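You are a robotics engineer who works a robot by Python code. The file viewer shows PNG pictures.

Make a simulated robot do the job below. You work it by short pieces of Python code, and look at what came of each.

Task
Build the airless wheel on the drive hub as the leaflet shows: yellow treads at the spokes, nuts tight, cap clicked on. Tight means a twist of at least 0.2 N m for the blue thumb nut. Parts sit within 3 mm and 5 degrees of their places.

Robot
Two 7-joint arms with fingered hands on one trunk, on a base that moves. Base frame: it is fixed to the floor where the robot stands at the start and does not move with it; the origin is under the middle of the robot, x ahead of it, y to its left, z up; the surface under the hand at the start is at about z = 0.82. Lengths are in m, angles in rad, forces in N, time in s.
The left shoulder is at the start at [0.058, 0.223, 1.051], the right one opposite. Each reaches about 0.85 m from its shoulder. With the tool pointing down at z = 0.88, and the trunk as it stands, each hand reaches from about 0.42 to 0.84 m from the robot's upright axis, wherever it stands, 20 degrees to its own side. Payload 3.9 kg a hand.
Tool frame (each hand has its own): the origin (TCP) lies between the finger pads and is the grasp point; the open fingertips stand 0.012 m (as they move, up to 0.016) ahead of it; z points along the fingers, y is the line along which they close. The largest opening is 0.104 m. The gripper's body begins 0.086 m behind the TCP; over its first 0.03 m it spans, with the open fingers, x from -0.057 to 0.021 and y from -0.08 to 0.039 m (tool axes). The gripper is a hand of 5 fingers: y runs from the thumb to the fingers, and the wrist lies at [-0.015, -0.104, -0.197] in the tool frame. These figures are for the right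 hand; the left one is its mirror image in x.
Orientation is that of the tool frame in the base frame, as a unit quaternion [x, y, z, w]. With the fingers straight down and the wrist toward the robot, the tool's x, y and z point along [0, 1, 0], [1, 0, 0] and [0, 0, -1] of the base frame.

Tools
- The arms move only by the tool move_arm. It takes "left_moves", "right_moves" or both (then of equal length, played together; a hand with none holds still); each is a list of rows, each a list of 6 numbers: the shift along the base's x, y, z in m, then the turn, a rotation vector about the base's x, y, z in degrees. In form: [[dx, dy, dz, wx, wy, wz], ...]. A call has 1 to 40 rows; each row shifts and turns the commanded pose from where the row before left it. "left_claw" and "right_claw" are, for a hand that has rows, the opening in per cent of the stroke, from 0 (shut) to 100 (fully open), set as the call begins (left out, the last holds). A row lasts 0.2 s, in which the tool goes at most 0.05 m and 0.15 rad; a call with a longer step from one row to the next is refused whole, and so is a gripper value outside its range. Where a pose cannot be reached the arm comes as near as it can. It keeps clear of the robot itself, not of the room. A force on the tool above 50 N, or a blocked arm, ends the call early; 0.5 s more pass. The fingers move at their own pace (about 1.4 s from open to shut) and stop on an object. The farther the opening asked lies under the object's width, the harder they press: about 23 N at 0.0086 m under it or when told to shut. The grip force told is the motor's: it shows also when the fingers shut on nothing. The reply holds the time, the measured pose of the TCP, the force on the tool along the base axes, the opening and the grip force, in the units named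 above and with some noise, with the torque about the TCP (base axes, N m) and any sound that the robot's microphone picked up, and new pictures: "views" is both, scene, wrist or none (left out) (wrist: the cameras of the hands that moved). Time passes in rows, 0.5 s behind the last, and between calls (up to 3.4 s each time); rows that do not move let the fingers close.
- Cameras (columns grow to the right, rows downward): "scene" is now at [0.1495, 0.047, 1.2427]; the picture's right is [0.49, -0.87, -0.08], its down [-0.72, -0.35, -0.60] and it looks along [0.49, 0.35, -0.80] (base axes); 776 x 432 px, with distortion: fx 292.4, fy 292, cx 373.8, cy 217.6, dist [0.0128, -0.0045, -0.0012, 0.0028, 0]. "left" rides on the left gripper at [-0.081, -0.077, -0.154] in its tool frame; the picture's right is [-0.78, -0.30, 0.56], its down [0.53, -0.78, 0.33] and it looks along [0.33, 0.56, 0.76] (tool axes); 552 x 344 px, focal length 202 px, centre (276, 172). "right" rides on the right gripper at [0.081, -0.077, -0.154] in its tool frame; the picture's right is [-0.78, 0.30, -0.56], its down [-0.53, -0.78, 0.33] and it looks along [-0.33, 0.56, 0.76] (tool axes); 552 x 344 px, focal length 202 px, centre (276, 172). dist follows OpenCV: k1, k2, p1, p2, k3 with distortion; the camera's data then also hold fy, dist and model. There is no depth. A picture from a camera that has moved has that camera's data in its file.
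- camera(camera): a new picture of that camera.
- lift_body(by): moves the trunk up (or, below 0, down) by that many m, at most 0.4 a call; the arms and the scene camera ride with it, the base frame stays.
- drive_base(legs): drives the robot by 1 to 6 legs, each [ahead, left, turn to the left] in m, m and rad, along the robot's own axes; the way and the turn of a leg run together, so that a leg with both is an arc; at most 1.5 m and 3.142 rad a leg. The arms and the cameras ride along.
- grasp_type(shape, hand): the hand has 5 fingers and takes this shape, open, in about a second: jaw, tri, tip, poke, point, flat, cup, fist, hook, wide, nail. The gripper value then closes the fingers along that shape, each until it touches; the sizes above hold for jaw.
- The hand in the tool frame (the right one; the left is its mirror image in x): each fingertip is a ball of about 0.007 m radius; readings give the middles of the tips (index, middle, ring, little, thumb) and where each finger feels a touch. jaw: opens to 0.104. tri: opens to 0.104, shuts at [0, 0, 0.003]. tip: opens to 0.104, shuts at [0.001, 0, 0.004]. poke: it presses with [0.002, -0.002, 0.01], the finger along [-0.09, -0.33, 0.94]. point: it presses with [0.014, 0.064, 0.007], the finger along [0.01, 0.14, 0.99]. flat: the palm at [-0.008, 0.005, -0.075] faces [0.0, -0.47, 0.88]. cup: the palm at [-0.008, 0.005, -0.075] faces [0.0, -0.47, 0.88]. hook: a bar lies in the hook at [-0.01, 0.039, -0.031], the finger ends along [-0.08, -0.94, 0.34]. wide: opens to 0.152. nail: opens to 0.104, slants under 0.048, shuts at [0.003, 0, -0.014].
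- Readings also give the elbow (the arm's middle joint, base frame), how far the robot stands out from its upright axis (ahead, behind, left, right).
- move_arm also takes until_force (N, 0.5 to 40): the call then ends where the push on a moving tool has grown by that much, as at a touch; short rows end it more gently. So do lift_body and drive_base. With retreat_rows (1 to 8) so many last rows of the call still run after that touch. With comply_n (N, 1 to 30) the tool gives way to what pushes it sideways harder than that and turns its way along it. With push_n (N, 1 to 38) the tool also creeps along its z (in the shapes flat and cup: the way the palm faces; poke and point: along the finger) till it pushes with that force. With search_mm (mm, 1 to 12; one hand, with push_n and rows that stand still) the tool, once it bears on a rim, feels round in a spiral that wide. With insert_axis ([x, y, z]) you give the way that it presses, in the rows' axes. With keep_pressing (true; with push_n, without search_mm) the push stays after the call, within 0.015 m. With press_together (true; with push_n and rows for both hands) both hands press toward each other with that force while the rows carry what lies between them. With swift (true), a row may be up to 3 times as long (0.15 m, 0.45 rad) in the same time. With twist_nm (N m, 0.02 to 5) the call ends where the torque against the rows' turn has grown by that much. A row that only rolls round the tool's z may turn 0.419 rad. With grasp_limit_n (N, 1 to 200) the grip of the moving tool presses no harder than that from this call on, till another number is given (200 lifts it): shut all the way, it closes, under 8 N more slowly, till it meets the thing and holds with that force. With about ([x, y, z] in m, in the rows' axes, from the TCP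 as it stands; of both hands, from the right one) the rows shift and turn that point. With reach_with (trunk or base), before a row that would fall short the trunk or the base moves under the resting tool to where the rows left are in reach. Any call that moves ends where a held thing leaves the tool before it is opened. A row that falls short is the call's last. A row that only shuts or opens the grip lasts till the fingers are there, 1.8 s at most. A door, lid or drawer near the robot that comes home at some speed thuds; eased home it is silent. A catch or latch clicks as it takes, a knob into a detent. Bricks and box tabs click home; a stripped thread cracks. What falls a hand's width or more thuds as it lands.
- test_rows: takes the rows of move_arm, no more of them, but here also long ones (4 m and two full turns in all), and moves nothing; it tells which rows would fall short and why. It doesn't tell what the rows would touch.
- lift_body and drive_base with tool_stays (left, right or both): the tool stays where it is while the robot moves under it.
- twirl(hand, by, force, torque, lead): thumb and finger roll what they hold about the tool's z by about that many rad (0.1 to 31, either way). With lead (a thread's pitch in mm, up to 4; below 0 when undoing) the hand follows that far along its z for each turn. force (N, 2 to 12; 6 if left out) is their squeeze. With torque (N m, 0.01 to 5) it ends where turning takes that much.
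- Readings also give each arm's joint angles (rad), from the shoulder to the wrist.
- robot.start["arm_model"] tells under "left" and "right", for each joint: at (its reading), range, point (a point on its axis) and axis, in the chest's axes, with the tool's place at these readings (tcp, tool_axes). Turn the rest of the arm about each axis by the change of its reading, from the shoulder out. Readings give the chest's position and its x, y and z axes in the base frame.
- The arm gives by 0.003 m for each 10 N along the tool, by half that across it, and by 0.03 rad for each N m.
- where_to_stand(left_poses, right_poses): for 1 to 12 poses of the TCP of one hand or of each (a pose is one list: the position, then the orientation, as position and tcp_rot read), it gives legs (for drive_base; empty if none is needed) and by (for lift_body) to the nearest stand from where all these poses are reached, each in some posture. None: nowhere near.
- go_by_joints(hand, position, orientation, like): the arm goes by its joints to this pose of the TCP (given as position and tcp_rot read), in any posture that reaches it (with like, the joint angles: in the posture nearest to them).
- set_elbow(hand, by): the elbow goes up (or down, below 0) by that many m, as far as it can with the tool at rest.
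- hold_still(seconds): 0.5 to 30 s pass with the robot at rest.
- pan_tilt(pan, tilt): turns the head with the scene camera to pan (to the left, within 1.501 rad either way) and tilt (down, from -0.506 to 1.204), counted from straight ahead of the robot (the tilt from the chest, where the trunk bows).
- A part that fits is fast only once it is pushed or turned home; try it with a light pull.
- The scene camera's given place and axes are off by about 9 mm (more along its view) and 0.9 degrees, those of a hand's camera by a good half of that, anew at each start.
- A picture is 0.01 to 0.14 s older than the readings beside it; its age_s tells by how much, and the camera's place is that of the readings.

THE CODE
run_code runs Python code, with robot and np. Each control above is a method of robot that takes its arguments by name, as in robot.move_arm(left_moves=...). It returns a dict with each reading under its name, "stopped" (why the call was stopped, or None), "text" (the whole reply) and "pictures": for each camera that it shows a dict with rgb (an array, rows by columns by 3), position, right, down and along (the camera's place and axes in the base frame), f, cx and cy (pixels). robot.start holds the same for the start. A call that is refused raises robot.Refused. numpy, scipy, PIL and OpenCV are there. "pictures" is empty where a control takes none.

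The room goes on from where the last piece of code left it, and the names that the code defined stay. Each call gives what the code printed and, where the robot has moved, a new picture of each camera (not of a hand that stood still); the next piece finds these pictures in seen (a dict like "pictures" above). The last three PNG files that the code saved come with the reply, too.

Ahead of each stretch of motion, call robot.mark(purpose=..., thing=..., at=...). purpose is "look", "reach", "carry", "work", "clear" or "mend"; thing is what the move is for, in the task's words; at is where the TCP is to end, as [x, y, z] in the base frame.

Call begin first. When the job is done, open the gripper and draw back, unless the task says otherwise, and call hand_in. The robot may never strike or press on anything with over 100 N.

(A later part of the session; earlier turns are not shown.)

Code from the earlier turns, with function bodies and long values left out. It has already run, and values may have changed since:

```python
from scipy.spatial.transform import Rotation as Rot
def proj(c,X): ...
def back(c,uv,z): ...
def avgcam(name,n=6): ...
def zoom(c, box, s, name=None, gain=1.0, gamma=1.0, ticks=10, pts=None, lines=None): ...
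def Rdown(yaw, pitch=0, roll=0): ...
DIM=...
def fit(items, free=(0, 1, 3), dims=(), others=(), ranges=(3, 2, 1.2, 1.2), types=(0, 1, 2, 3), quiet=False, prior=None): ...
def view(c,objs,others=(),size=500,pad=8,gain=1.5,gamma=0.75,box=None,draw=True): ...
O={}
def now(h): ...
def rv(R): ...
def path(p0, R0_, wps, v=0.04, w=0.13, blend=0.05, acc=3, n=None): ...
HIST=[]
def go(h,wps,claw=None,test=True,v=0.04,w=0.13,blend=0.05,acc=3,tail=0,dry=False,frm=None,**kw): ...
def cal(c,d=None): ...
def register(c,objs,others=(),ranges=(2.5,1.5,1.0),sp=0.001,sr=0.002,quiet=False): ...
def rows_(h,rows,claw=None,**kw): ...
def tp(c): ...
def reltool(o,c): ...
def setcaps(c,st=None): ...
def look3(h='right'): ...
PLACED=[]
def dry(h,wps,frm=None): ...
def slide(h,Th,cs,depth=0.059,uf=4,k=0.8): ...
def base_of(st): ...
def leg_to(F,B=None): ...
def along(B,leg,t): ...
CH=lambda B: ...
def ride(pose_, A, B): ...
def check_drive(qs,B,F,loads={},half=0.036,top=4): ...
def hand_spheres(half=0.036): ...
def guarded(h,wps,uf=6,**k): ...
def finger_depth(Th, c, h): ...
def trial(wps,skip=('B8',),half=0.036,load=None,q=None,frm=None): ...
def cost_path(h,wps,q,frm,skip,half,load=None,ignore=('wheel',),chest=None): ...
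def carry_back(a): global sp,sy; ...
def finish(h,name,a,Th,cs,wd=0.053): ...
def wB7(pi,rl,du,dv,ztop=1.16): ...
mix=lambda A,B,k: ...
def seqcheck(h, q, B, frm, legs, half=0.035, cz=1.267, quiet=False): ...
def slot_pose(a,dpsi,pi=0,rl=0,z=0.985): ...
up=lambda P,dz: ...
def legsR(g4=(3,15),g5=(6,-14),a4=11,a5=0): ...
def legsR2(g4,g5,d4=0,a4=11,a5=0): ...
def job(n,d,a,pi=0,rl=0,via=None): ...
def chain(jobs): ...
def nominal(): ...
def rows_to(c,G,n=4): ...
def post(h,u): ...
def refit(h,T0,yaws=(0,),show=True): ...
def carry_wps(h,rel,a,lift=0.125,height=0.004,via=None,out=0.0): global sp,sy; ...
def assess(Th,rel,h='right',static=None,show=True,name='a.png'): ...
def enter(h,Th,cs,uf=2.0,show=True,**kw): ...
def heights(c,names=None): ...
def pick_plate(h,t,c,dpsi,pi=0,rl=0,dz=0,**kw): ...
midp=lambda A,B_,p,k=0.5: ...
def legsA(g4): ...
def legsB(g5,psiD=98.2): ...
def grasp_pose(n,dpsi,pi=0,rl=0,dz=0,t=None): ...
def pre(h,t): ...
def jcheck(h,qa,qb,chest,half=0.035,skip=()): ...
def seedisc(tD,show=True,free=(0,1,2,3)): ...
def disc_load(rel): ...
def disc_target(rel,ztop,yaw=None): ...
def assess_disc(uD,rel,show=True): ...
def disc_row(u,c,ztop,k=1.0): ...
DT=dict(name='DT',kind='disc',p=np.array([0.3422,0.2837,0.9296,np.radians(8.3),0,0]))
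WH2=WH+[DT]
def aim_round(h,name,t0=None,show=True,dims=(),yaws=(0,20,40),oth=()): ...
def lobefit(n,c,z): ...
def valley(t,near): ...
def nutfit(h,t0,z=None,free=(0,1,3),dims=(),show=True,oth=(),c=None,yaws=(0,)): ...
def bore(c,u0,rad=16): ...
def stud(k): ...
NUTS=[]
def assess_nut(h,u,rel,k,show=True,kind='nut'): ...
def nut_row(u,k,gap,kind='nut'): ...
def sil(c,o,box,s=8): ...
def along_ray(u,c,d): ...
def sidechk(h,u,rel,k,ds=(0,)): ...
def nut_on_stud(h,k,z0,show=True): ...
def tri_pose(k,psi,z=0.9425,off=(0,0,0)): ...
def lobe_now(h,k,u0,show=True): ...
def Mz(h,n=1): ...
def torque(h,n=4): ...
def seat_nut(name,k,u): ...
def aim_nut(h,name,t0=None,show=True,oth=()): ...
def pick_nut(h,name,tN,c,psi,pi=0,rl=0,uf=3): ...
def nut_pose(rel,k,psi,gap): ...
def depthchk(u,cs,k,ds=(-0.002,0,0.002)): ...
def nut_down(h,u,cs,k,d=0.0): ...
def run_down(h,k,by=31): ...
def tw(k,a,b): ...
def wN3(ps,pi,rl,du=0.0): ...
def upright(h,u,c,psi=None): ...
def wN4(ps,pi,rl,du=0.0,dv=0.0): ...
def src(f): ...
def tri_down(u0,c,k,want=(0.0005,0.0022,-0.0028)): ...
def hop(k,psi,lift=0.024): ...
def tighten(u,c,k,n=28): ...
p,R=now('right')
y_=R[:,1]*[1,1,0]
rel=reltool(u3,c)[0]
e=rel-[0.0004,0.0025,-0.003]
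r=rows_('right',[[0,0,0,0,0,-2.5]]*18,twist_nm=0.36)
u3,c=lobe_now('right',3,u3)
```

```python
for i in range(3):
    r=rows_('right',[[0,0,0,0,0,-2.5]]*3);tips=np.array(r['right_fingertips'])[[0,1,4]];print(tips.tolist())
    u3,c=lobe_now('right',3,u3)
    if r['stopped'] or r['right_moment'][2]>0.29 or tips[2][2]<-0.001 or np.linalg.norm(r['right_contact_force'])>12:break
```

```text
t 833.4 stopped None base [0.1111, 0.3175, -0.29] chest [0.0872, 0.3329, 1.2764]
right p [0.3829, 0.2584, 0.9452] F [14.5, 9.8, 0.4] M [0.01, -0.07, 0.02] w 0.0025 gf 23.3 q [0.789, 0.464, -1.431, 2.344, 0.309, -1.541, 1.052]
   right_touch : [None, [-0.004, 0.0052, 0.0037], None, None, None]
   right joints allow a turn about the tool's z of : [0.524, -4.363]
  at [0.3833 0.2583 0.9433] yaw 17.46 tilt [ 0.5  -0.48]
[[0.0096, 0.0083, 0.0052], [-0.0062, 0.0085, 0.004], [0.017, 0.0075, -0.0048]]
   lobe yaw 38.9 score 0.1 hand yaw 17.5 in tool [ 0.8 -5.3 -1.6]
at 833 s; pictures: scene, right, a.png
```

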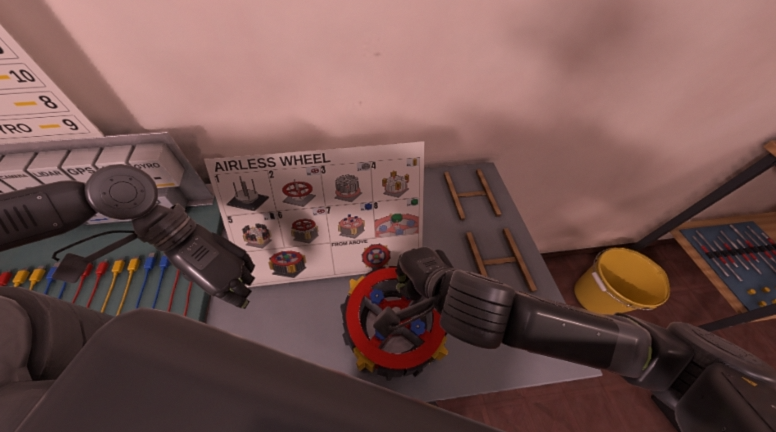

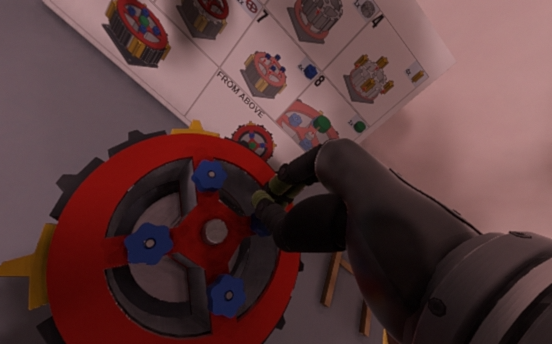

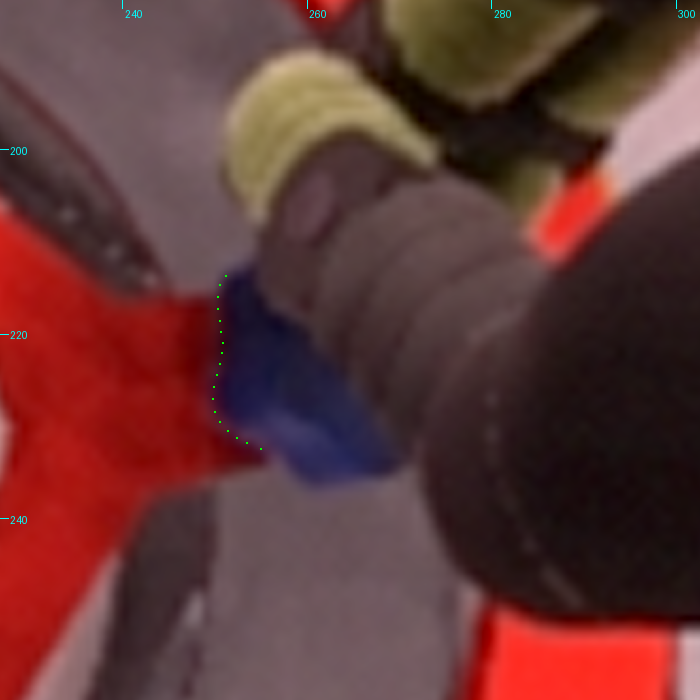

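```python
robot.mark(purpose='mend',thing='blue thumb nut',at=[float(x) for x in tri_pose(3,52)[0]])
p,R=now('right');y_=R[:,1]*[1,1,0]
r=rows_('right',[np.r_[y_*0.005+[0,0,0.002],0,0,0],np.r_[y_*0.002+[0,0,0.008],0,0,0],[0,0,0.013,0,0,0]],grasp_limit_n=3)
G=(tri_pose(3,52,off=(0,0,0.022))[0],Rdown(52,3.5));print(G[1][:,1])
r=go('right',[G],claw=0.037,v=0.006,tail=2,grasp_limit_n=24)
print(r['right_fingertips'])
u3['p'][3]=np.radians(31.6);u3['p'][:2]=stud(3)[:2]
u3,c=lobe_now('right',3,u3)
```

```text
t 834.7 stopped stopped in row 3 (right hand): the held thing left the tool; the commanded pose is now the measured one base [0.111, 0.3175, -0.29] chest [0.0847, 0.3312, 1.2774]
right p [0.383, 0.2599, 0.9634] F [-0.5, -0.2, -0.3] M [-0.01, -0.01, 0.0] w 0.0043 gf 5.0 q [0.824, 0.433, -1.389, 2.36, 0.377, -1.606, 1.045]
   right joints allow a turn about the tool's z of : [0.524, -4.363]
   stopped in row 3 (right hand) : the held thing left the tool; the commanded pose is now the measured one
  at [0.3829 0.2586 0.9638] yaw 17.64 tilt [0.17 0.06]
[0.6145 0.7865 0.061 ]
t 837.2 stopped None base [0.1111, 0.3175, -0.29] chest [0.0846, 0.3308, 1.2773]
right p [0.3769, 0.2546, 0.9634] F [-0.1, 0.6, -0.5] M [0.01, -0.01, -0.04] w 0.037 gf 0.0 q [0.953, 0.648, -1.431, 2.321, 0.752, -1.065, 0.456]
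   left_mean force : [-0.33, -0.1, 0.1]
   right_mean force : [-0.07, 0.25, -0.06]
   right joints allow a turn about the tool's z of : [1.047, -3.84]
  at [0.3754 0.2543 0.9638] err mm [-1.7 -1.1 -0.7] rot err [ 0.13 -0.04  0.08] rows 9
[[0.0085, 0.0253, 0.0045], [-0.0091, 0.0255, 0.0036], [-0.0255, -0.0064, -0.0554], [-0.0369, -0.0092, -0.062], [0.001, -0.0264, 0.0028]]
   lobe yaw 36.0 score 0.3 hand yaw 52.1 in tool [ 1.   3.  18.7]
at 837 s; pictures: scene, right, a.png
```

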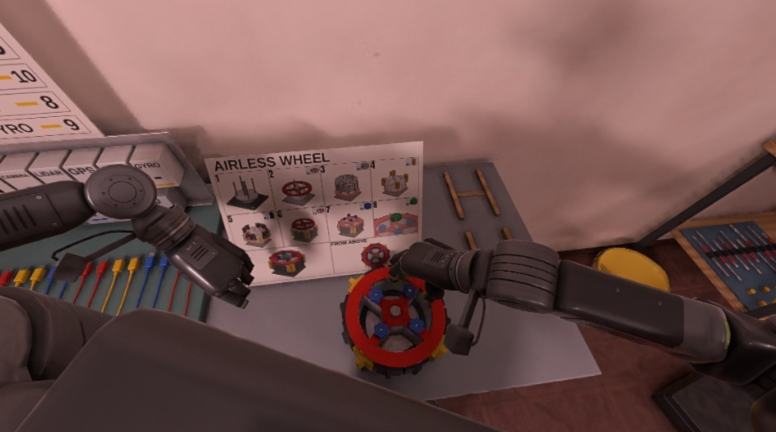

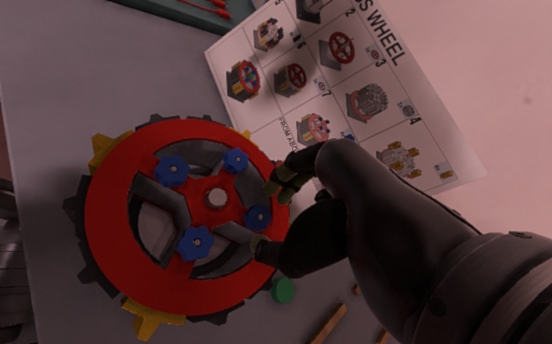

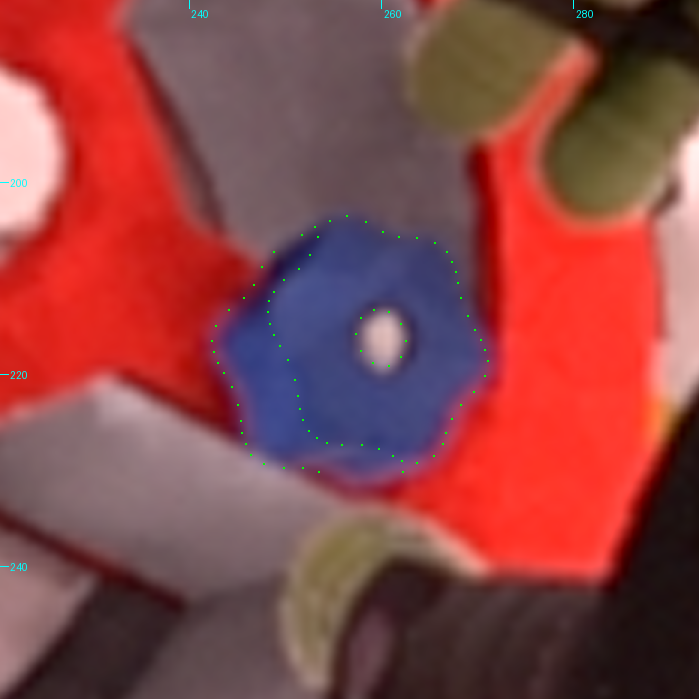

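```python
want=np.array([0.0005,0.0029,-0.0038]);p,R=tp(c);top=u3['p'][:3];Rg=Rdown(58,3.5);G=(top-Rg@want,Rg);d=G[0]-p;print(d)
rows=[np.r_[d[:2]*0.6,d[2]*0.15,0,0,3],np.r_[d[:2]*0.4,d[2]*0.25,0,0,2.9]]+[np.r_[0,0,d[2]*0.2,0,0,0]]*3
r=rows_('right',rows,until_force=4.0);u3,c=lobe_now('right',3,u3);e=reltool(u3,c)[0]-want;print(e)
if not r['stopped'] and np.abs(e).max()<0.003:
    robot.mark(purpose='work',thing='blue thumb nut',at=[float(x) for x in np.r_[stud(3)[:2],0.9415]])
    r=rows_('right',[np.r_[tp(c)[1]@e*0.5,0,0,0]]+[[0]*6]*4,claw=0.0,grasp_limit_n=24);print(r['right_fingertips'])
    u3,c=lobe_now('right',3,u3)
```

```text
[ 0.0009  0.0014 -0.0224]
t 838.7 stopped None base [0.1111, 0.3175, -0.29] chest [0.0847, 0.3308, 1.2773]
right p [0.3768, 0.2554, 0.942] F [-0.1, 0.4, -0.5] M [-0.02, 0.01, 0.0] w 0.037 gf 0.1 q [0.946, 0.653, -1.473, 2.251, 0.808, -0.965, 0.307]
   right joints allow a turn about the tool's z of : [1.222, -3.665]
  at [0.3768 0.2566 0.9416] yaw 57.76 tilt [ 3.07 -1.99]
   lobe yaw 35.7 score 0.35 hand yaw 57.8 in tool [ 0.1  3.  -3.1]
[-0.0004  0.0001  0.0007]
t 841.0 stopped None base [0.1111, 0.3175, -0.29] chest [0.0848, 0.331, 1.2773]
right p [0.3778, 0.2568, 0.9415] F [0.2, 0.9, 0.1] M [-0.04, 0.0, -0.02] w 0.0165 gf 23.1 q [0.944, 0.653, -1.473, 2.251, 0.805, -0.963, 0.307]
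   left_mean force : [0.0, 0.02, -0.03]
   right_mean force : [0.96, 1.17, 0.02]
   right_touch : [[0.0088, 0.0112, 0.004], [-0.0065, 0.0113, 0.0049], None, None, [0.0005, -0.0114, 0.0037]]
   right joints allow a turn about the tool's z of : [1.222, -3.665]
  at [0.3767 0.2569 0.9414] yaw 57.67 tilt [ 3.14 -1.92]
[[0.0104, 0.0164, 0.004], [-0.0091, 0.0153, 0.0044], [-0.0255, -0.0056, -0.0633], [-0.0363, -0.0055, -0.0697], [0.0008, -0.0161, 0.0023]]
   lobe yaw 36.3 score 0.38 hand yaw 57.7 in tool [ 0.5  2.8 -4.2]
at 841 s; pictures: scene, right, a.png
```

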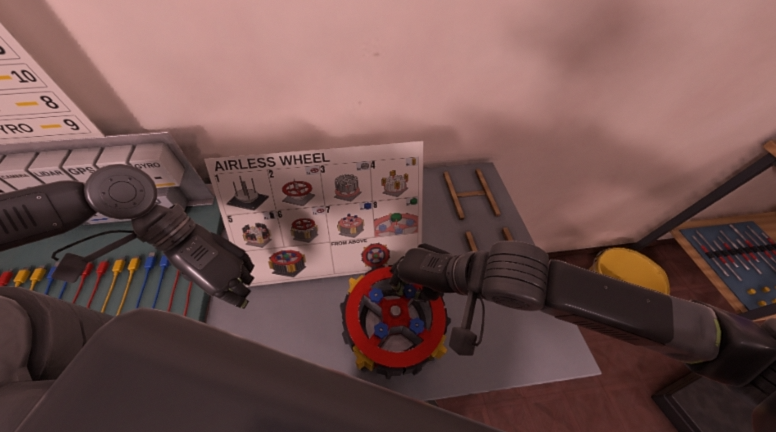

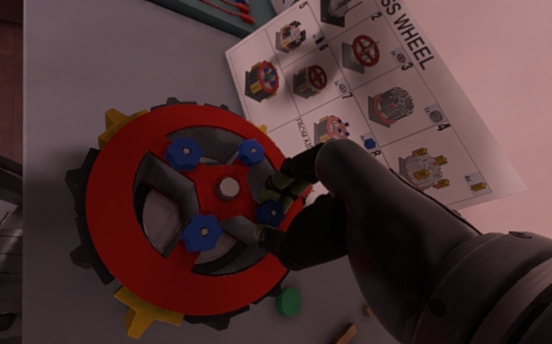

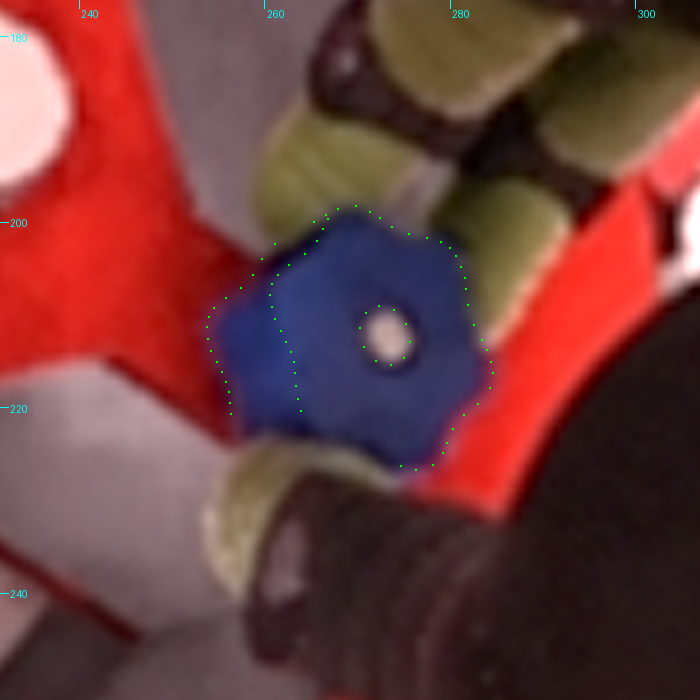

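```python
for i,n in enumerate((4,2,2,2,2,2)):
    r=rows_('right',[[0,0,0,0,0,-2.5]]*n);tips=np.array(r['right_fingertips'])[[0,1,4]];print(tips.tolist())
    m=torque('right',1);m=(m+r['right_moment'][2])/2
    u3,c=lobe_now('right',3,u3)
    if r['stopped'] or m>0.28 or tips[2][2]<-0.001 or tips[2][0]>0.004 or np.linalg.norm(r['right_contact_force'])>9:break
```

```text
t 842.3 stopped None base [0.1111, 0.3176, -0.29] chest [0.0843, 0.3316, 1.2773]
right p [0.3764, 0.2565, 0.9408] F [0.0, 3.4, 0.5] M [0.02, -0.01, 0.11] w 0.016 gf 23.0 q [0.869, 0.634, -1.435, 2.3, 0.625, -1.08, 0.52]
   right_touch : [[0.0079, 0.0109, 0.0047], [-0.0075, 0.013, 0.0036], None, None, [-0.0022, -0.011, 0.0024]]
   right joints allow a turn about the tool's z of : [1.396, -4.014]
  at [0.3768 0.2567 0.9412] yaw 47.78 tilt [ 2.74 -2.33]
[[0.0097, 0.0151, 0.0043], [-0.0088, 0.016, 0.0038], [-0.0014, -0.0169, 0.0017]]
   twist [0.11] mean 0.110 grip 23.2
   lobe yaw 39.2 score 0.32 hand yaw 47.8 in tool [-0.8  3.1 -3.8]
t 843.6 stopped None base [0.1111, 0.3176, -0.29] chest [0.0844, 0.3317, 1.2773]
right p [0.3764, 0.2576, 0.9413] F [-1.1, 3.2, -0.2] M [0.04, 0.0, 0.23] w 0.015 gf 23.0 q [0.834, 0.618, -1.421, 2.32, 0.552, -1.141, 0.607]
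   right_touch : [[0.0064, 0.0109, 0.0039], [-0.0076, 0.0124, 0.004], None, None, [-0.0022, -0.0107, 0.0017]]
   right joints allow a turn about the tool's z of : [1.047, -4.014]
  at [0.3766 0.2573 0.9404] yaw 43.22 tilt [ 2.71 -2.45]
[[0.0093, 0.0143, 0.0046], [-0.0097, 0.0157, 0.0037], [-0.003, -0.0166, 0.002]]
   twist [0.26] mean 0.260 grip 23.0
   lobe yaw 36.3 score 0.25 hand yaw 43.3 in tool [-1.2  3.1 -3.5]
t 844.9 stopped None base [0.1111, 0.3176, -0.29] chest [0.0842, 0.3313, 1.2766]
right p [0.3765, 0.258, 0.9413] F [-2.2, 3.7, 0.4] M [0.01, 0.02, 0.37] w 0.0151 gf 22.8 q [0.799, 0.6, -1.41, 2.337, 0.468, -1.201, 0.693]
   right_touch : [[0.0063, 0.0117, 0.0039], [-0.0071, 0.0118, 0.004], None, None, [-0.0024, -0.0123, 0.0019]]
   right joints allow a turn about the tool's z of : [1.222, -4.189]
  at [0.3762 0.2576 0.9407] yaw 38.47 tilt [ 2.57 -3.  ]
[[0.0093, 0.0143, 0.0046], [-0.0097, 0.0157, 0.0037], [-0.003, -0.0166, 0.002]]
   twist [0.36] mean 0.360 grip 22.7
   lobe yaw 36.4 score 0.34 hand yaw 38.5 in tool [-1.3  2.9 -3.5]
at 845 s; pictures: scene, right, a.png
```

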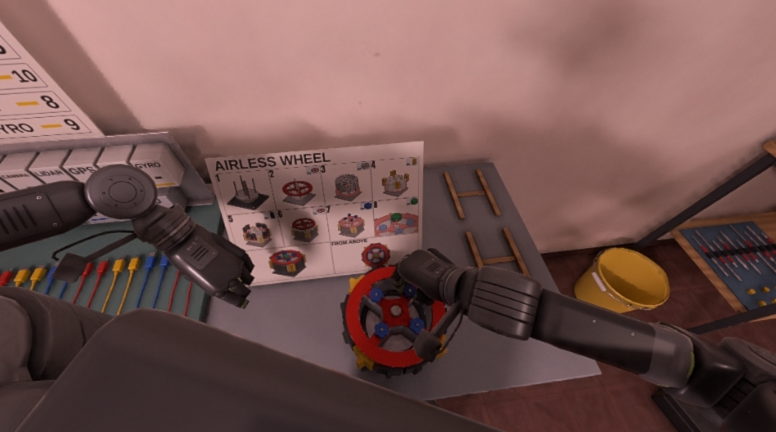

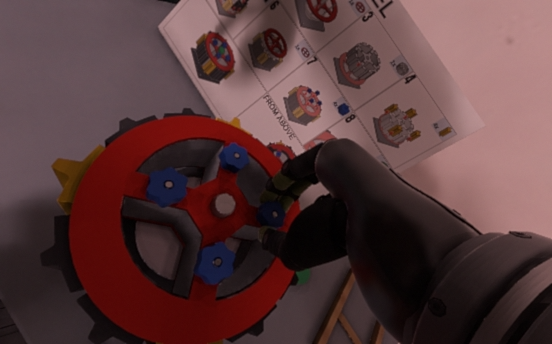

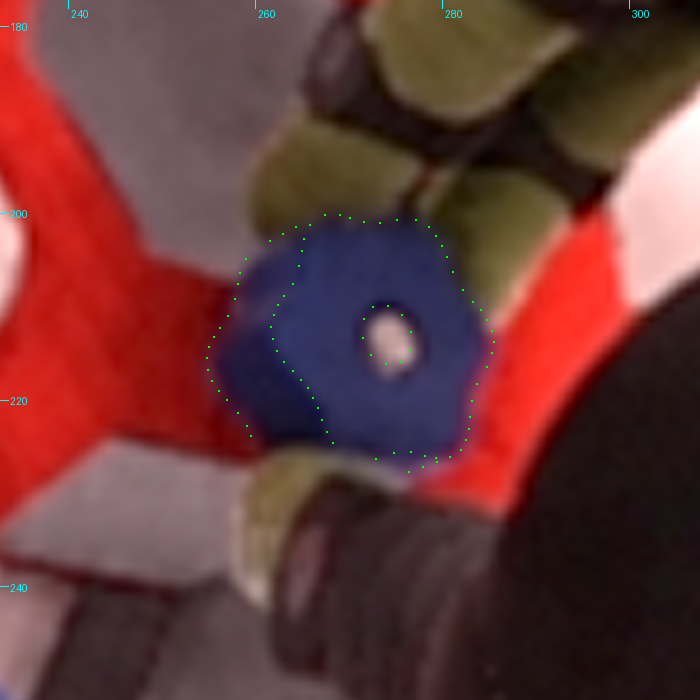

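```python
O['N3']['p'][3]=u3['p'][3]
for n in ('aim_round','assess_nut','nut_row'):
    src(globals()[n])
print(O['K'],{k:round(v*1000,2) for k,v in DIM.items() if k[0] in 'Kkc' or 'cap' in k})
print({k:round(v*1000,2) for k,v in DIM.items()})
p,R=now('right');q=np.array(HIST[-1][1]['right_joint angles'])
K=O['K']['p'][:3]
for psi in (40,60,80,98,120):
    G=(np.r_[K[:2],0.8345],Rdown(psi))
    wps=[up((p,R),0.028),(np.r_[K[:2]+[-0.005,0],0.965],Rdown(psi)),up(G,0.03),G]
    out,Q,E,T=cost_path('right',wps,q,(p,R),('K','table'),0.03,ignore=());print(psi,[o for o in out if o[2]>3][:4],np.round(Q[-1],2));dry('right',wps)
```

```text
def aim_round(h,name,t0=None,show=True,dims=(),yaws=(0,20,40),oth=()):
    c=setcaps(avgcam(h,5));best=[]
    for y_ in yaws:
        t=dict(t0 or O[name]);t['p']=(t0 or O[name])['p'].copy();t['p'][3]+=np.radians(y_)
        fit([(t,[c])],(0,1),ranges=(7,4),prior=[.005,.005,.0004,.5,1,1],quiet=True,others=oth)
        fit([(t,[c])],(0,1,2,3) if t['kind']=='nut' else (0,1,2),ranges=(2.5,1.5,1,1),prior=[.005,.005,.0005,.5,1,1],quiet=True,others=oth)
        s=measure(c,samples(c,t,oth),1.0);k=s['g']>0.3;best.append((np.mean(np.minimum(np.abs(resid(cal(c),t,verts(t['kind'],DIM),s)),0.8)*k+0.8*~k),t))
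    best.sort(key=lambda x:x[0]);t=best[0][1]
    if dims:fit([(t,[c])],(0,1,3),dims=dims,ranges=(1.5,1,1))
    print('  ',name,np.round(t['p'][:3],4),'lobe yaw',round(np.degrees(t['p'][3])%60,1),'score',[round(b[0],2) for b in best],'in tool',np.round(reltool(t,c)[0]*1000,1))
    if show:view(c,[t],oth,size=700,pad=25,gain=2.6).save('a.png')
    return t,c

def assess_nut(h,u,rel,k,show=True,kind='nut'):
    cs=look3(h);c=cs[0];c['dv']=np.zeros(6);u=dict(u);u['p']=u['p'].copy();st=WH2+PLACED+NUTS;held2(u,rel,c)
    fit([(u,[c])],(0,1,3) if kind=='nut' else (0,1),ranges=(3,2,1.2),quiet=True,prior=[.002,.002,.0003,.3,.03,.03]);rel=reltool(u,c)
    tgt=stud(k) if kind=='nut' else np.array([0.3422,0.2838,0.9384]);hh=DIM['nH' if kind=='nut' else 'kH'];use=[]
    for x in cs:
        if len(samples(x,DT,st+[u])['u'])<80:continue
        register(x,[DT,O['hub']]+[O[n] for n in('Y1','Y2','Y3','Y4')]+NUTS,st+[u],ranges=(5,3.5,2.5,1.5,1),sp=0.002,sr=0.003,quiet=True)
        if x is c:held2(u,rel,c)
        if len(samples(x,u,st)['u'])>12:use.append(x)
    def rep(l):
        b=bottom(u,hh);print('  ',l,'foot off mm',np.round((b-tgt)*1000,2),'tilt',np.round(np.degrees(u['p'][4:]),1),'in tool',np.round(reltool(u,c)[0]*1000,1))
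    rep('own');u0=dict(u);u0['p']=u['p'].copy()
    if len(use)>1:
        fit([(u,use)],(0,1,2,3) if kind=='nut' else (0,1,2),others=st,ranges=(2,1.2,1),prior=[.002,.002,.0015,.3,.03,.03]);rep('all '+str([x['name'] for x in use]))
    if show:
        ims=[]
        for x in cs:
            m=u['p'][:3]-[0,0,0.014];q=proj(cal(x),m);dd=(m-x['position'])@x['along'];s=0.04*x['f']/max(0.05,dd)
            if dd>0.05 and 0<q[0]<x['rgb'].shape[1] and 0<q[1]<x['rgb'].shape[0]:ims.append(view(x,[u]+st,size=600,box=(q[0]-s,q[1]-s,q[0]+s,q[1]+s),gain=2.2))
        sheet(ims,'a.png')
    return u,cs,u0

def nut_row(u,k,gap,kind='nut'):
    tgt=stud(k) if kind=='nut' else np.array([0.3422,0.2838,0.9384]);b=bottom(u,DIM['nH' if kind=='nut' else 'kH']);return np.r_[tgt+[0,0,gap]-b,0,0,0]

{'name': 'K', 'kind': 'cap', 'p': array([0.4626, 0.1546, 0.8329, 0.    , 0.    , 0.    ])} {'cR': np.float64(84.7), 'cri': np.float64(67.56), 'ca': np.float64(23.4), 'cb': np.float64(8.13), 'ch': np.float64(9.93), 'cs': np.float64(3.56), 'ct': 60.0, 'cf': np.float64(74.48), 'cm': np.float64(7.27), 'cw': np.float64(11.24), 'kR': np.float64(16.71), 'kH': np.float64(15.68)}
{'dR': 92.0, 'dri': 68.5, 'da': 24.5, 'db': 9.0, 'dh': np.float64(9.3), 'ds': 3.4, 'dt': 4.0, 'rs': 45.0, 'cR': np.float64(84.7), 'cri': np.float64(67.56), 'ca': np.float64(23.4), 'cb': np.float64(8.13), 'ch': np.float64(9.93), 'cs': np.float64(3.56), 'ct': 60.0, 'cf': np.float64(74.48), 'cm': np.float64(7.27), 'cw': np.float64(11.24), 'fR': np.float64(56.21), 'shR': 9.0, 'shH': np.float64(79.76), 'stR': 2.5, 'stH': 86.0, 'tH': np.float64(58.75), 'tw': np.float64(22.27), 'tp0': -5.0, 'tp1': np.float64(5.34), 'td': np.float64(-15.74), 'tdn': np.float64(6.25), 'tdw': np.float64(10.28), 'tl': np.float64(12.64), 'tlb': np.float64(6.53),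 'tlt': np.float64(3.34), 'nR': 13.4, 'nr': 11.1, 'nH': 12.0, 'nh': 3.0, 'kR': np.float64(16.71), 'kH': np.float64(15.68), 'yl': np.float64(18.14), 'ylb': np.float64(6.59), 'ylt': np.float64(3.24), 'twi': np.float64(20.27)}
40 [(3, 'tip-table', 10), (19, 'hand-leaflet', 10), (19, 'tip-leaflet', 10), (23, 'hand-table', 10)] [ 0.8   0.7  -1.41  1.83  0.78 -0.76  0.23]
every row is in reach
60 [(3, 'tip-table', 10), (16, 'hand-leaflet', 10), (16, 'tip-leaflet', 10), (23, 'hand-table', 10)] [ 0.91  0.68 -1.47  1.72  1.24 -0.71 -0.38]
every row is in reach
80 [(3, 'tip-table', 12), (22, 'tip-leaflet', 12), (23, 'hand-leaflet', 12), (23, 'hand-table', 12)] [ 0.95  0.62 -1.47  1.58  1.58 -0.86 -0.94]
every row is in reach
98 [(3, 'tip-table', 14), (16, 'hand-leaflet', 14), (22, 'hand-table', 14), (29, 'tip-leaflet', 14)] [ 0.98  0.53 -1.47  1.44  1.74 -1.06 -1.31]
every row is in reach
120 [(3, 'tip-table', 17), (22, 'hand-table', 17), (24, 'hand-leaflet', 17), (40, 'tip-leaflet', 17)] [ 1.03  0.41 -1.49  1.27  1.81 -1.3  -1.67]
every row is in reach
at 845 s; pictures: scene
```

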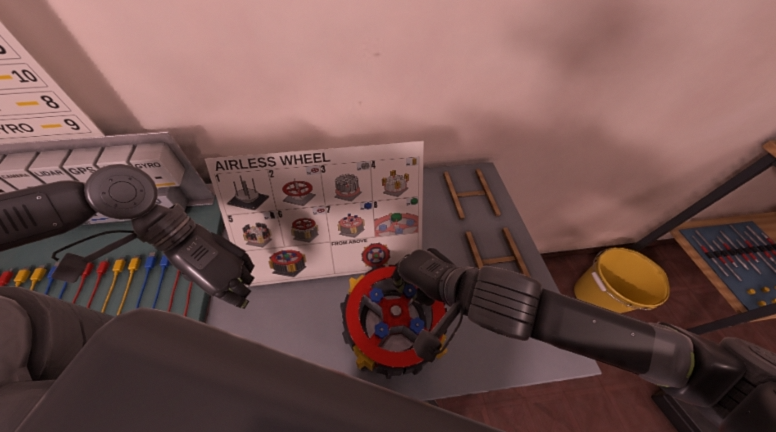

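```python
G=(np.r_[K[:2],0.8345],Rdown(90))
wps=[up((p,R),0.03),(np.r_[K[:2]+[-0.012,0.004],0.965],Rdown(85)),(G[0]+[-0.002,0,0.028],G[1])]
out,Q,E,T=cost_path('right',wps,q,(p,R),('K','table'),0.03,ignore=());print([o for o in out if o[2]>3][:6],[o for o in out if 'wheel' in o[1]])
rows,T=path(p,R,wps,v=0.03,w=0.13,blend=0.02,acc=2);print(np.round([t[0] for t in T],3))
robot.mark(purpose='reach',thing='green cap',at=[float(x) for x in G[0]])
r=rows_('right',[[0,0,0,0,0,1.5]]*2+[[0,0,0.004,0,0,0]],claw=0.036)
r=go('right',[up(now('right'),0.026)]+wps[1:],claw=0.05,v=0.03,blend=0.02,acc=2,tail=1)
uK,c=aim_round('right','K',yaws=(0,))
```

```text
[(29, 'hand-leaflet', 12), (31, 'tip-table', 12), (39, 'tip-leaflet', 12), (51, 'hand-table', 12), (166, 'arm-leaflet', 12), (196, 'arm-table', 12)] [(-15, 'tip-wheel', 0), (3, 'hand-wheel', 0), (144, 'arm-wheel', 0)]
[[0.376 0.257 0.941]
 [0.376 0.257 0.955]
 [0.382 0.25  0.97 ]
 [0.393 0.235 0.969]
 [0.405 0.219 0.968]
 [0.416 0.204 0.968]
 [0.428 0.189 0.967]
 [0.439 0.173 0.966]
 [0.449 0.161 0.96 ]
 [0.453 0.157 0.935]
 [0.456 0.156 0.906]
 [0.459 0.155 0.877]
 [0.461 0.155 0.862]]
t 847.3 stopped None base [0.1111, 0.3176, -0.29] chest [0.0847, 0.3304, 1.2767]
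right p [0.3776, 0.2563, 0.9452] F [-0.1, -0.3, -0.5] M [0.01, -0.02, 0.01] w 0.0353 gf 0.1 q [0.824, 0.607, -1.408, 2.334, 0.518, -1.182, 0.649]
   right joints allow a turn about the tool's z of : [1.222, -4.014]
  at [0.3774 0.2558 0.9457] yaw 40.85 tilt [ 2.53 -2.79]
t 850.2 stopped None base [0.1111, 0.3175, -0.29] chest [0.0861, 0.3301, 1.2684]
right p [0.4617, 0.1543, 0.8617] F [-0.4, -0.2, 0.7] M [0.0, 0.01, 0.01] w 0.0497 gf 0.1 q [1.002, 0.609, -1.424, 1.592, 1.672, -1.025, -1.086]
   right joints allow a turn about the tool's z of : [2.793, -2.443]
  at [0.4626 0.1548 0.8618] err mm [ 2.   0.2 -0.7] rot err [ 0.02 -0.1   0.14] rows 13
   K [0.4642 0.157  0.8329] lobe yaw 0.0 score [np.float64(0.12)] in tool [-1.5  2.2 28.8]
at 850 s; pictures: scene, right, a.png
```

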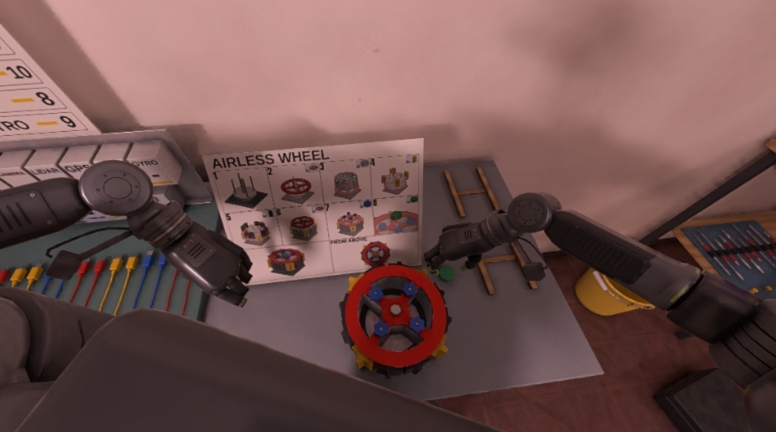

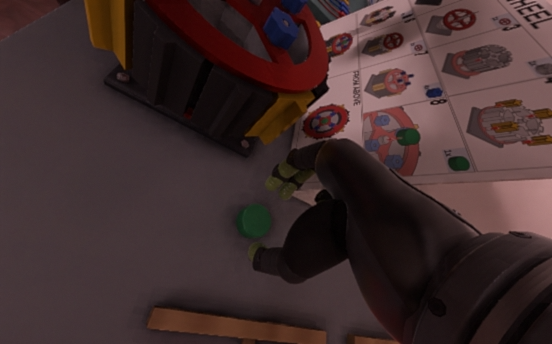

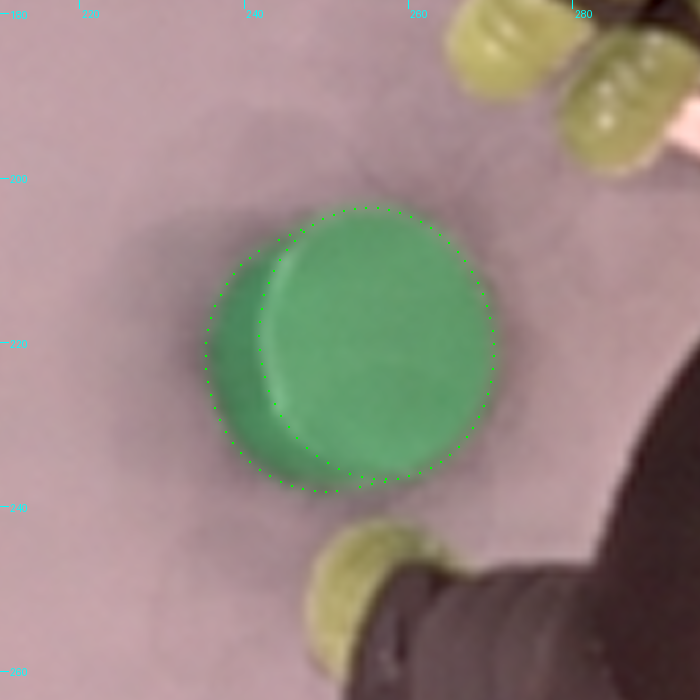

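```python
cs=look3('right');print([x['name'] for x in cs])
c=cs[0]
zoom(c,np.array([355,90,480,185]),8,None,2.4,0.75,0).save('b.png')
st=WH2+PLACED+NUTS
register(cs[1],[DT,O['hub']]+[O[n] for n in('Y1','Y2','Y3','Y4')]+NUTS,st,ranges=(5,3.5,2.5,1.5,1),sp=0.002,sr=0.003,quiet=True)
old=dict(DIM)
for z in (0.8329,0.8345,0.836):
    t=dict(uK);t['p']=uK['p'].copy();t['p'][:3]=back(cal(c),proj(cal(c),uK['p'][:3]),z)
    fit([(t,[c])],(0,1),dims=('kR','kH'),ranges=(2,1.5,1,1),quiet=True)
    print(z,t['p'][:3],DIM['kR'],DIM['kH'],'bottom',z-DIM['kH'],np.round(reltool(t,c)[0]*1000,1))
view(c,[t],size=700,pad=15,gain=2.6).save('a.png')
```

```text
['right', 'scene', 'left']
0.8329 [0.4642 0.1569 0.8329] 0.016808325576652433 0.014689130532495457 bottom 0.8182108694675045 [-1.5  2.1 28.9]
0.8345 [0.4635 0.1563 0.8345] 0.016664479991139743 0.01459134070155468 bottom 0.8199086592984454 [-0.9  1.5 27.3]
0.836 [0.4628 0.1557 0.836 ] 0.01651734638658982 0.0144584865231262 bottom 0.8215415134768738 [-0.2  0.9 25.8]
at 850 s; pictures: b.png, a.png
```

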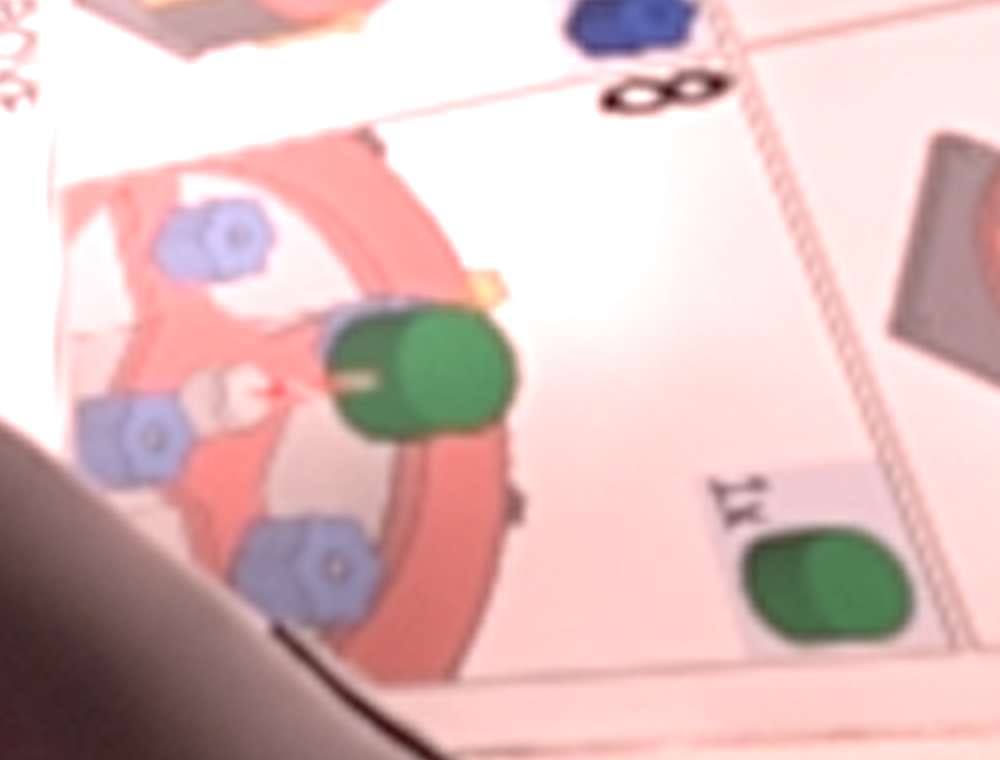

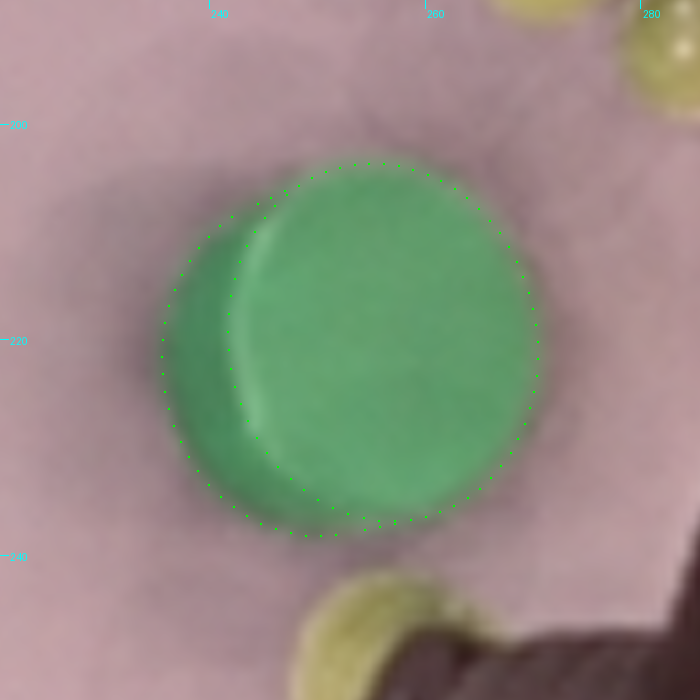

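```python
DIM['kR']=0.0165;DIM['kH']=0.0135
uK['p'][:3]=back(cal(c),proj(cal(c),uK['p'][:3]),0.8335)
Rg=Rdown(90,3);want=np.array([0.0005,0.0026,-0.0012]);p,R=tp(c);G=(uK['p'][:3]-Rg@want,Rg);d=G[0]-p;w=np.degrees(rv(Rg@R.T));print(G[0],d,w)
rows=[np.r_[d[:2]*0.5,d[2]*0.2,w*0.5],np.r_[d[:2]*0.5,d[2]*0.25,w*0.5],np.r_[0,0,d[2]*0.25,0,0,0],np.r_[0,0,d[2]*0.15,0,0,0],np.r_[0,0,d[2]*0.1,0,0,0],np.r_[0,0,d[2]*0.05,0,0,0]]
r=rows_('right',rows,claw=0.045,until_force=3.0)
uK,c=aim_round('right','K',t0=uK,yaws=(0,));print(r['right_fingertips'])
```

```text
[0.4644 0.1542 0.8322] [ 0.0018 -0.0006 -0.0296] [ 2.9816  0.1048 -0.1417]
t 852.0 stopped None base [0.1111, 0.3175, -0.29] chest [0.086, 0.3301, 1.2684]
right p [0.4627, 0.1551, 0.8328] F [0.5, -0.4, 1.9] M [-0.06, 0.02, -0.03] w 0.0445 gf 0.1 q [0.932, 0.59, -1.4, 1.501, 1.719, -0.995, -1.204]
   right_touch : [None, None, None, None, [0.004, -0.0338, 0.0117]]
   right joints allow a turn about the tool's z of : [2.793, -2.269]
  at [0.4625 0.1544 0.8336] yaw 89.71 tilt [2.95 0.1 ]
   K [0.4604 0.1544 0.8385] lobe yaw 0.0 score [np.float64(0.2)] in tool [ 2.2  0.2 -4.9]
[[0.0091, 0.0293, 0.0042], [-0.0086, 0.0284, 0.0038], [-0.0252, -0.0073, -0.055], [-0.0359, -0.0084, -0.0622], [-0.0004, -0.0299, 0.003]]
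at 852 s; pictures: scene, right, a.png
```

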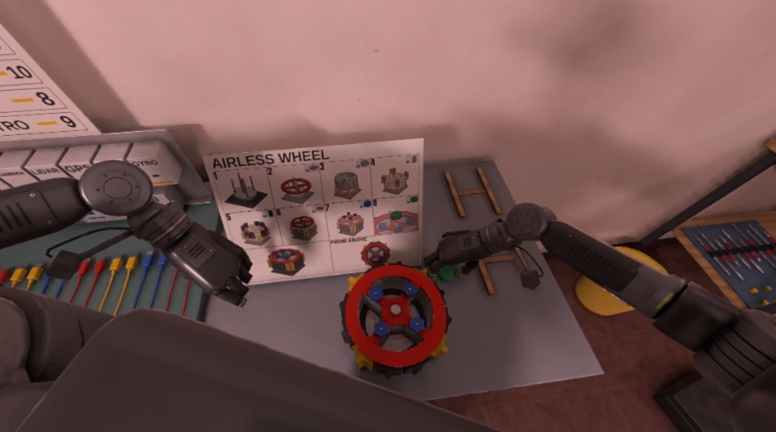

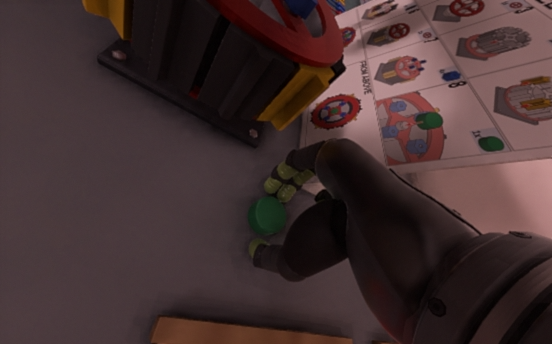

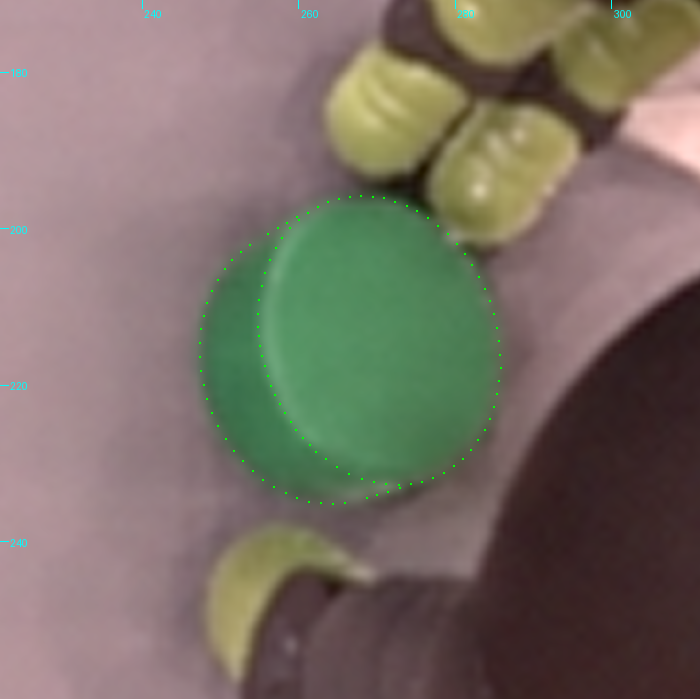

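```python
for z in (0.833,0.8345,0.836,0.838):
    t=dict(uK);t['p']=uK['p'].copy();t['p'][:3]=back(cal(c),proj(cal(c),uK['p'][:3]),z)
    fit([(t,[c])],(0,1),dims=('kR','kH'),ranges=(2,1.5,1,1),quiet=True)
    print(z,t['p'][:3],DIM['kR'],DIM['kH'],'bottom',z-DIM['kH'],np.round(reltool(t,c)[0]*1000,1))
```

```text
0.833 [0.4633 0.1574 0.833 ] 0.017029195218508975 0.014727004718410177 bottom 0.8182729952815898 [-0.8  2.9  0.8]
0.8345 [0.4625 0.1566 0.8345] 0.016858992660160013 0.014576504298033638 bottom 0.8199234957019664 [ 0.   2.2 -0.8]
0.836 [0.4618 0.1558 0.836 ] 0.016694274977610286 0.014442262658961766 bottom 0.8215577373410382 [ 0.8  1.5 -2.3]
0.838 [0.4607 0.1547 0.838 ] 0.01647505100561354 0.014240265797328176 bottom 0.8237597342026718 [ 1.8  0.5 -4.4]
at 852 s; pictures: none, as the robot has not moved
```

```python
DIM['kR']=0.0168;DIM['kH']=0.0146;uK['p'][:3]=[0.4625,0.1566,0.8345]
r=rows_('right',[[0.0003,0,0.0007,0,0,0]]+[[0]*6]*4,claw=0.0,grasp_limit_n=16);print(r['right_fingertips'])
def capfit(u,show=True,c=None):
    c=c or setcaps(avgcam('right',6));t=dict(u);t['p']=u['p'].copy()
    fit([(t,[c])],(0,1),ranges=(4,2.5,1.5,1),quiet=True);rel=reltool(t,c);print('  cap',np.round(t['p'][:3],4),'in tool',np.round(rel[0]*1000,1),'axis',np.round(np.degrees(rel[1][:2,2]),1))
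    if show:view(c,[t],size=700,pad=20,gain=2.6).save('a.png')
    return t,rel,c
uK,relK,c=capfit(uK)
```

```text
t 854.0 stopped None base [0.1111, 0.3175, -0.29] chest [0.0861, 0.3301, 1.2684]
right p [0.4629, 0.1549, 0.8331] F [-0.6, 0.3, 0.4] M [-0.04, 0.0, 0.02] w 0.0263 gf 16.3 q [0.932, 0.592, -1.4, 1.501, 1.719, -0.995, -1.203]
   left_mean force : [0.03, -0.13, 0.07]
   right_mean force : [-0.05, 0.01, -0.01]
   right_touch : [[0.0066, 0.0138, 0.0035], [-0.0072, 0.0131, 0.0023], None, None, [-0.0006, -0.0166, 0.0015]]
   right joints allow a turn about the tool's z of : [2.793, -2.269]
  at [0.4627 0.1542 0.8339] yaw 89.68 tilt [2.92 0.11]
[[0.0104, 0.0186, 0.0037], [-0.0088, 0.0179, 0.0029], [-0.0248, -0.0072, -0.0629], [-0.0364, -0.007, -0.068], [0.0007, -0.022, 0.0027]]
  cap [0.4632 0.155  0.8345] in tool [-0.5  0.8 -0.5] axis [0.1 2.9]
at 854 s; pictures: scene, right, a.png
```

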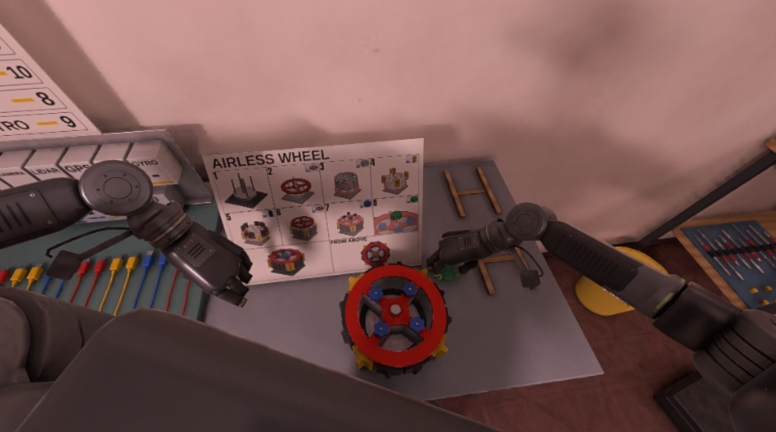

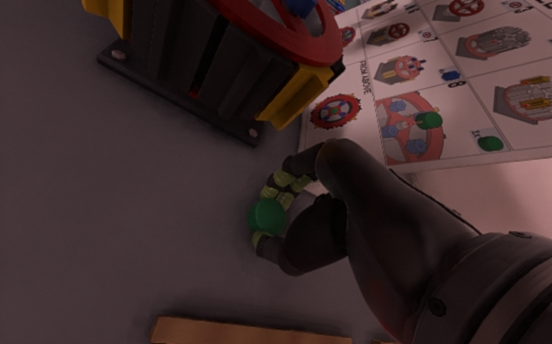

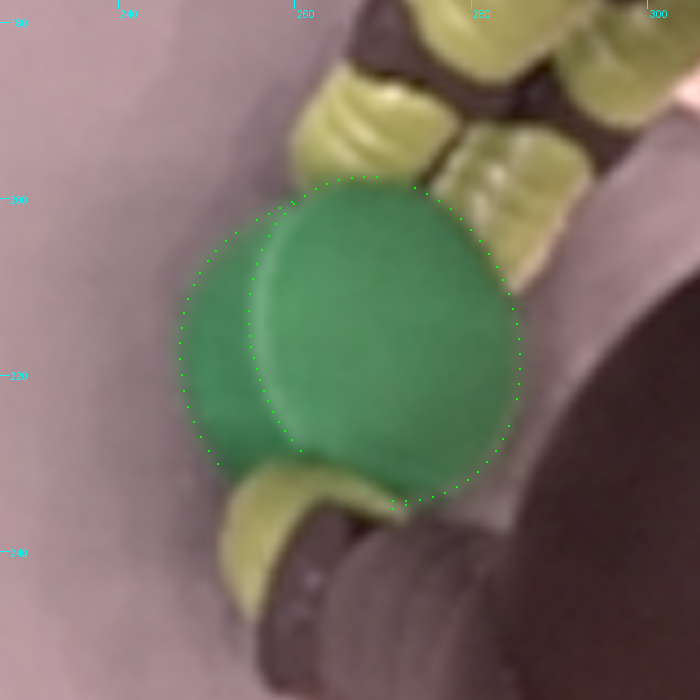

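```python
SH=np.array([0.3422,0.2838,0.9384])
def cap_pose(rel,psi,gap):
    R=Rdown(psi);ax=R@rel[1][:,2];R=Rot.from_rotvec(np.cross(ax,[0,0,1.])).as_matrix()@R
    return SH+[0,0,gap+DIM['kH']]-R@rel[0],R
p,R=now('right');q=np.array(HIST[-1][1]['right_joint angles'])
G=cap_pose(relK,98,0.009)
wps=[(p+[-0.002,0,0.03],R),(np.r_[p[:2]+[-0.012,0.004],0.982],R),(np.r_[G[0][:2],0.985],G[1]),G]
out,Q,E,T=cost_path('right',wps,q,(p,R),('K','table'),0.025,ignore=());print(out[:5],np.round(Q[-1],2))
robot.mark(purpose='carry',thing='green cap',at=[float(x) for x in G[0]])
r=go('right',wps,v=0.03,blend=0.025,tail=1)
uK,cs,uK0=assess_nut('right',uK,relK,None,kind='cap')
```

```text
[(1, 'tip-table', 0), (4, 'tip-wheel', 11), (19, 'hand-table', 0), (22, 'hand-leaflet', 0), (22, 'hand-wheel', 11)] [ 1.1   0.53 -1.48  2.13  1.46 -1.03 -0.5 ]
t 857.3 stopped None base [0.1111, 0.3175, -0.29] chest [0.085, 0.3318, 1.2678]
right p [0.3414, 0.2836, 0.9609] F [0.2, 0.3, 0.0] M [0.02, -0.01, -0.01] w 0.026 gf 16.2 q [1.103, 0.529, -1.491, 2.131, 1.468, -1.021, -0.511]
   right_touch : [[0.0069, 0.0145, 0.0032], [-0.0071, 0.0136, 0.0034], None, None, [-0.0003, -0.0168, 0.0018]]
   right joints allow a turn about the tool's z of : [1.745, -3.142]
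  at [0.342  0.2832 0.9606] err mm [ 0.2  0.3 -0.9] rot err [-0.1  -0.1   0.03] rows 15
Traceback (most recent call last):
  File "code15", line 119, in fit
    M=[[(cal(c),measure(c,samples(c,o,others,types=types),rg)) for c in cs] for o,cs in items]
                          ~~~~~~~^^^^^^^^^^^^^^^^^^^^^^^^
  File "code48", line 37, in samples
    s=_samples(c,o,others,D,step,types)
  File "code15", line 81, in samples
    D=D or DIM;cc=cal(c);t,R=oT(o);V=verts(o['kind'],D);E=edges(o['kind'],D,(cc['position']-t)@R)
                                     ~~~~~^^^^^^^^^^^^^
  File "code15", line 40, in verts
    for rings,z0,z1 in SH[kind](D):
                       ~~^^^^^^
IndexError: only integers, slices (`:`), ellipsis (`...`), numpy.newaxis (`None`) and integer or boolean arrays are valid indices
at 857 s; pictures: scene, right
```

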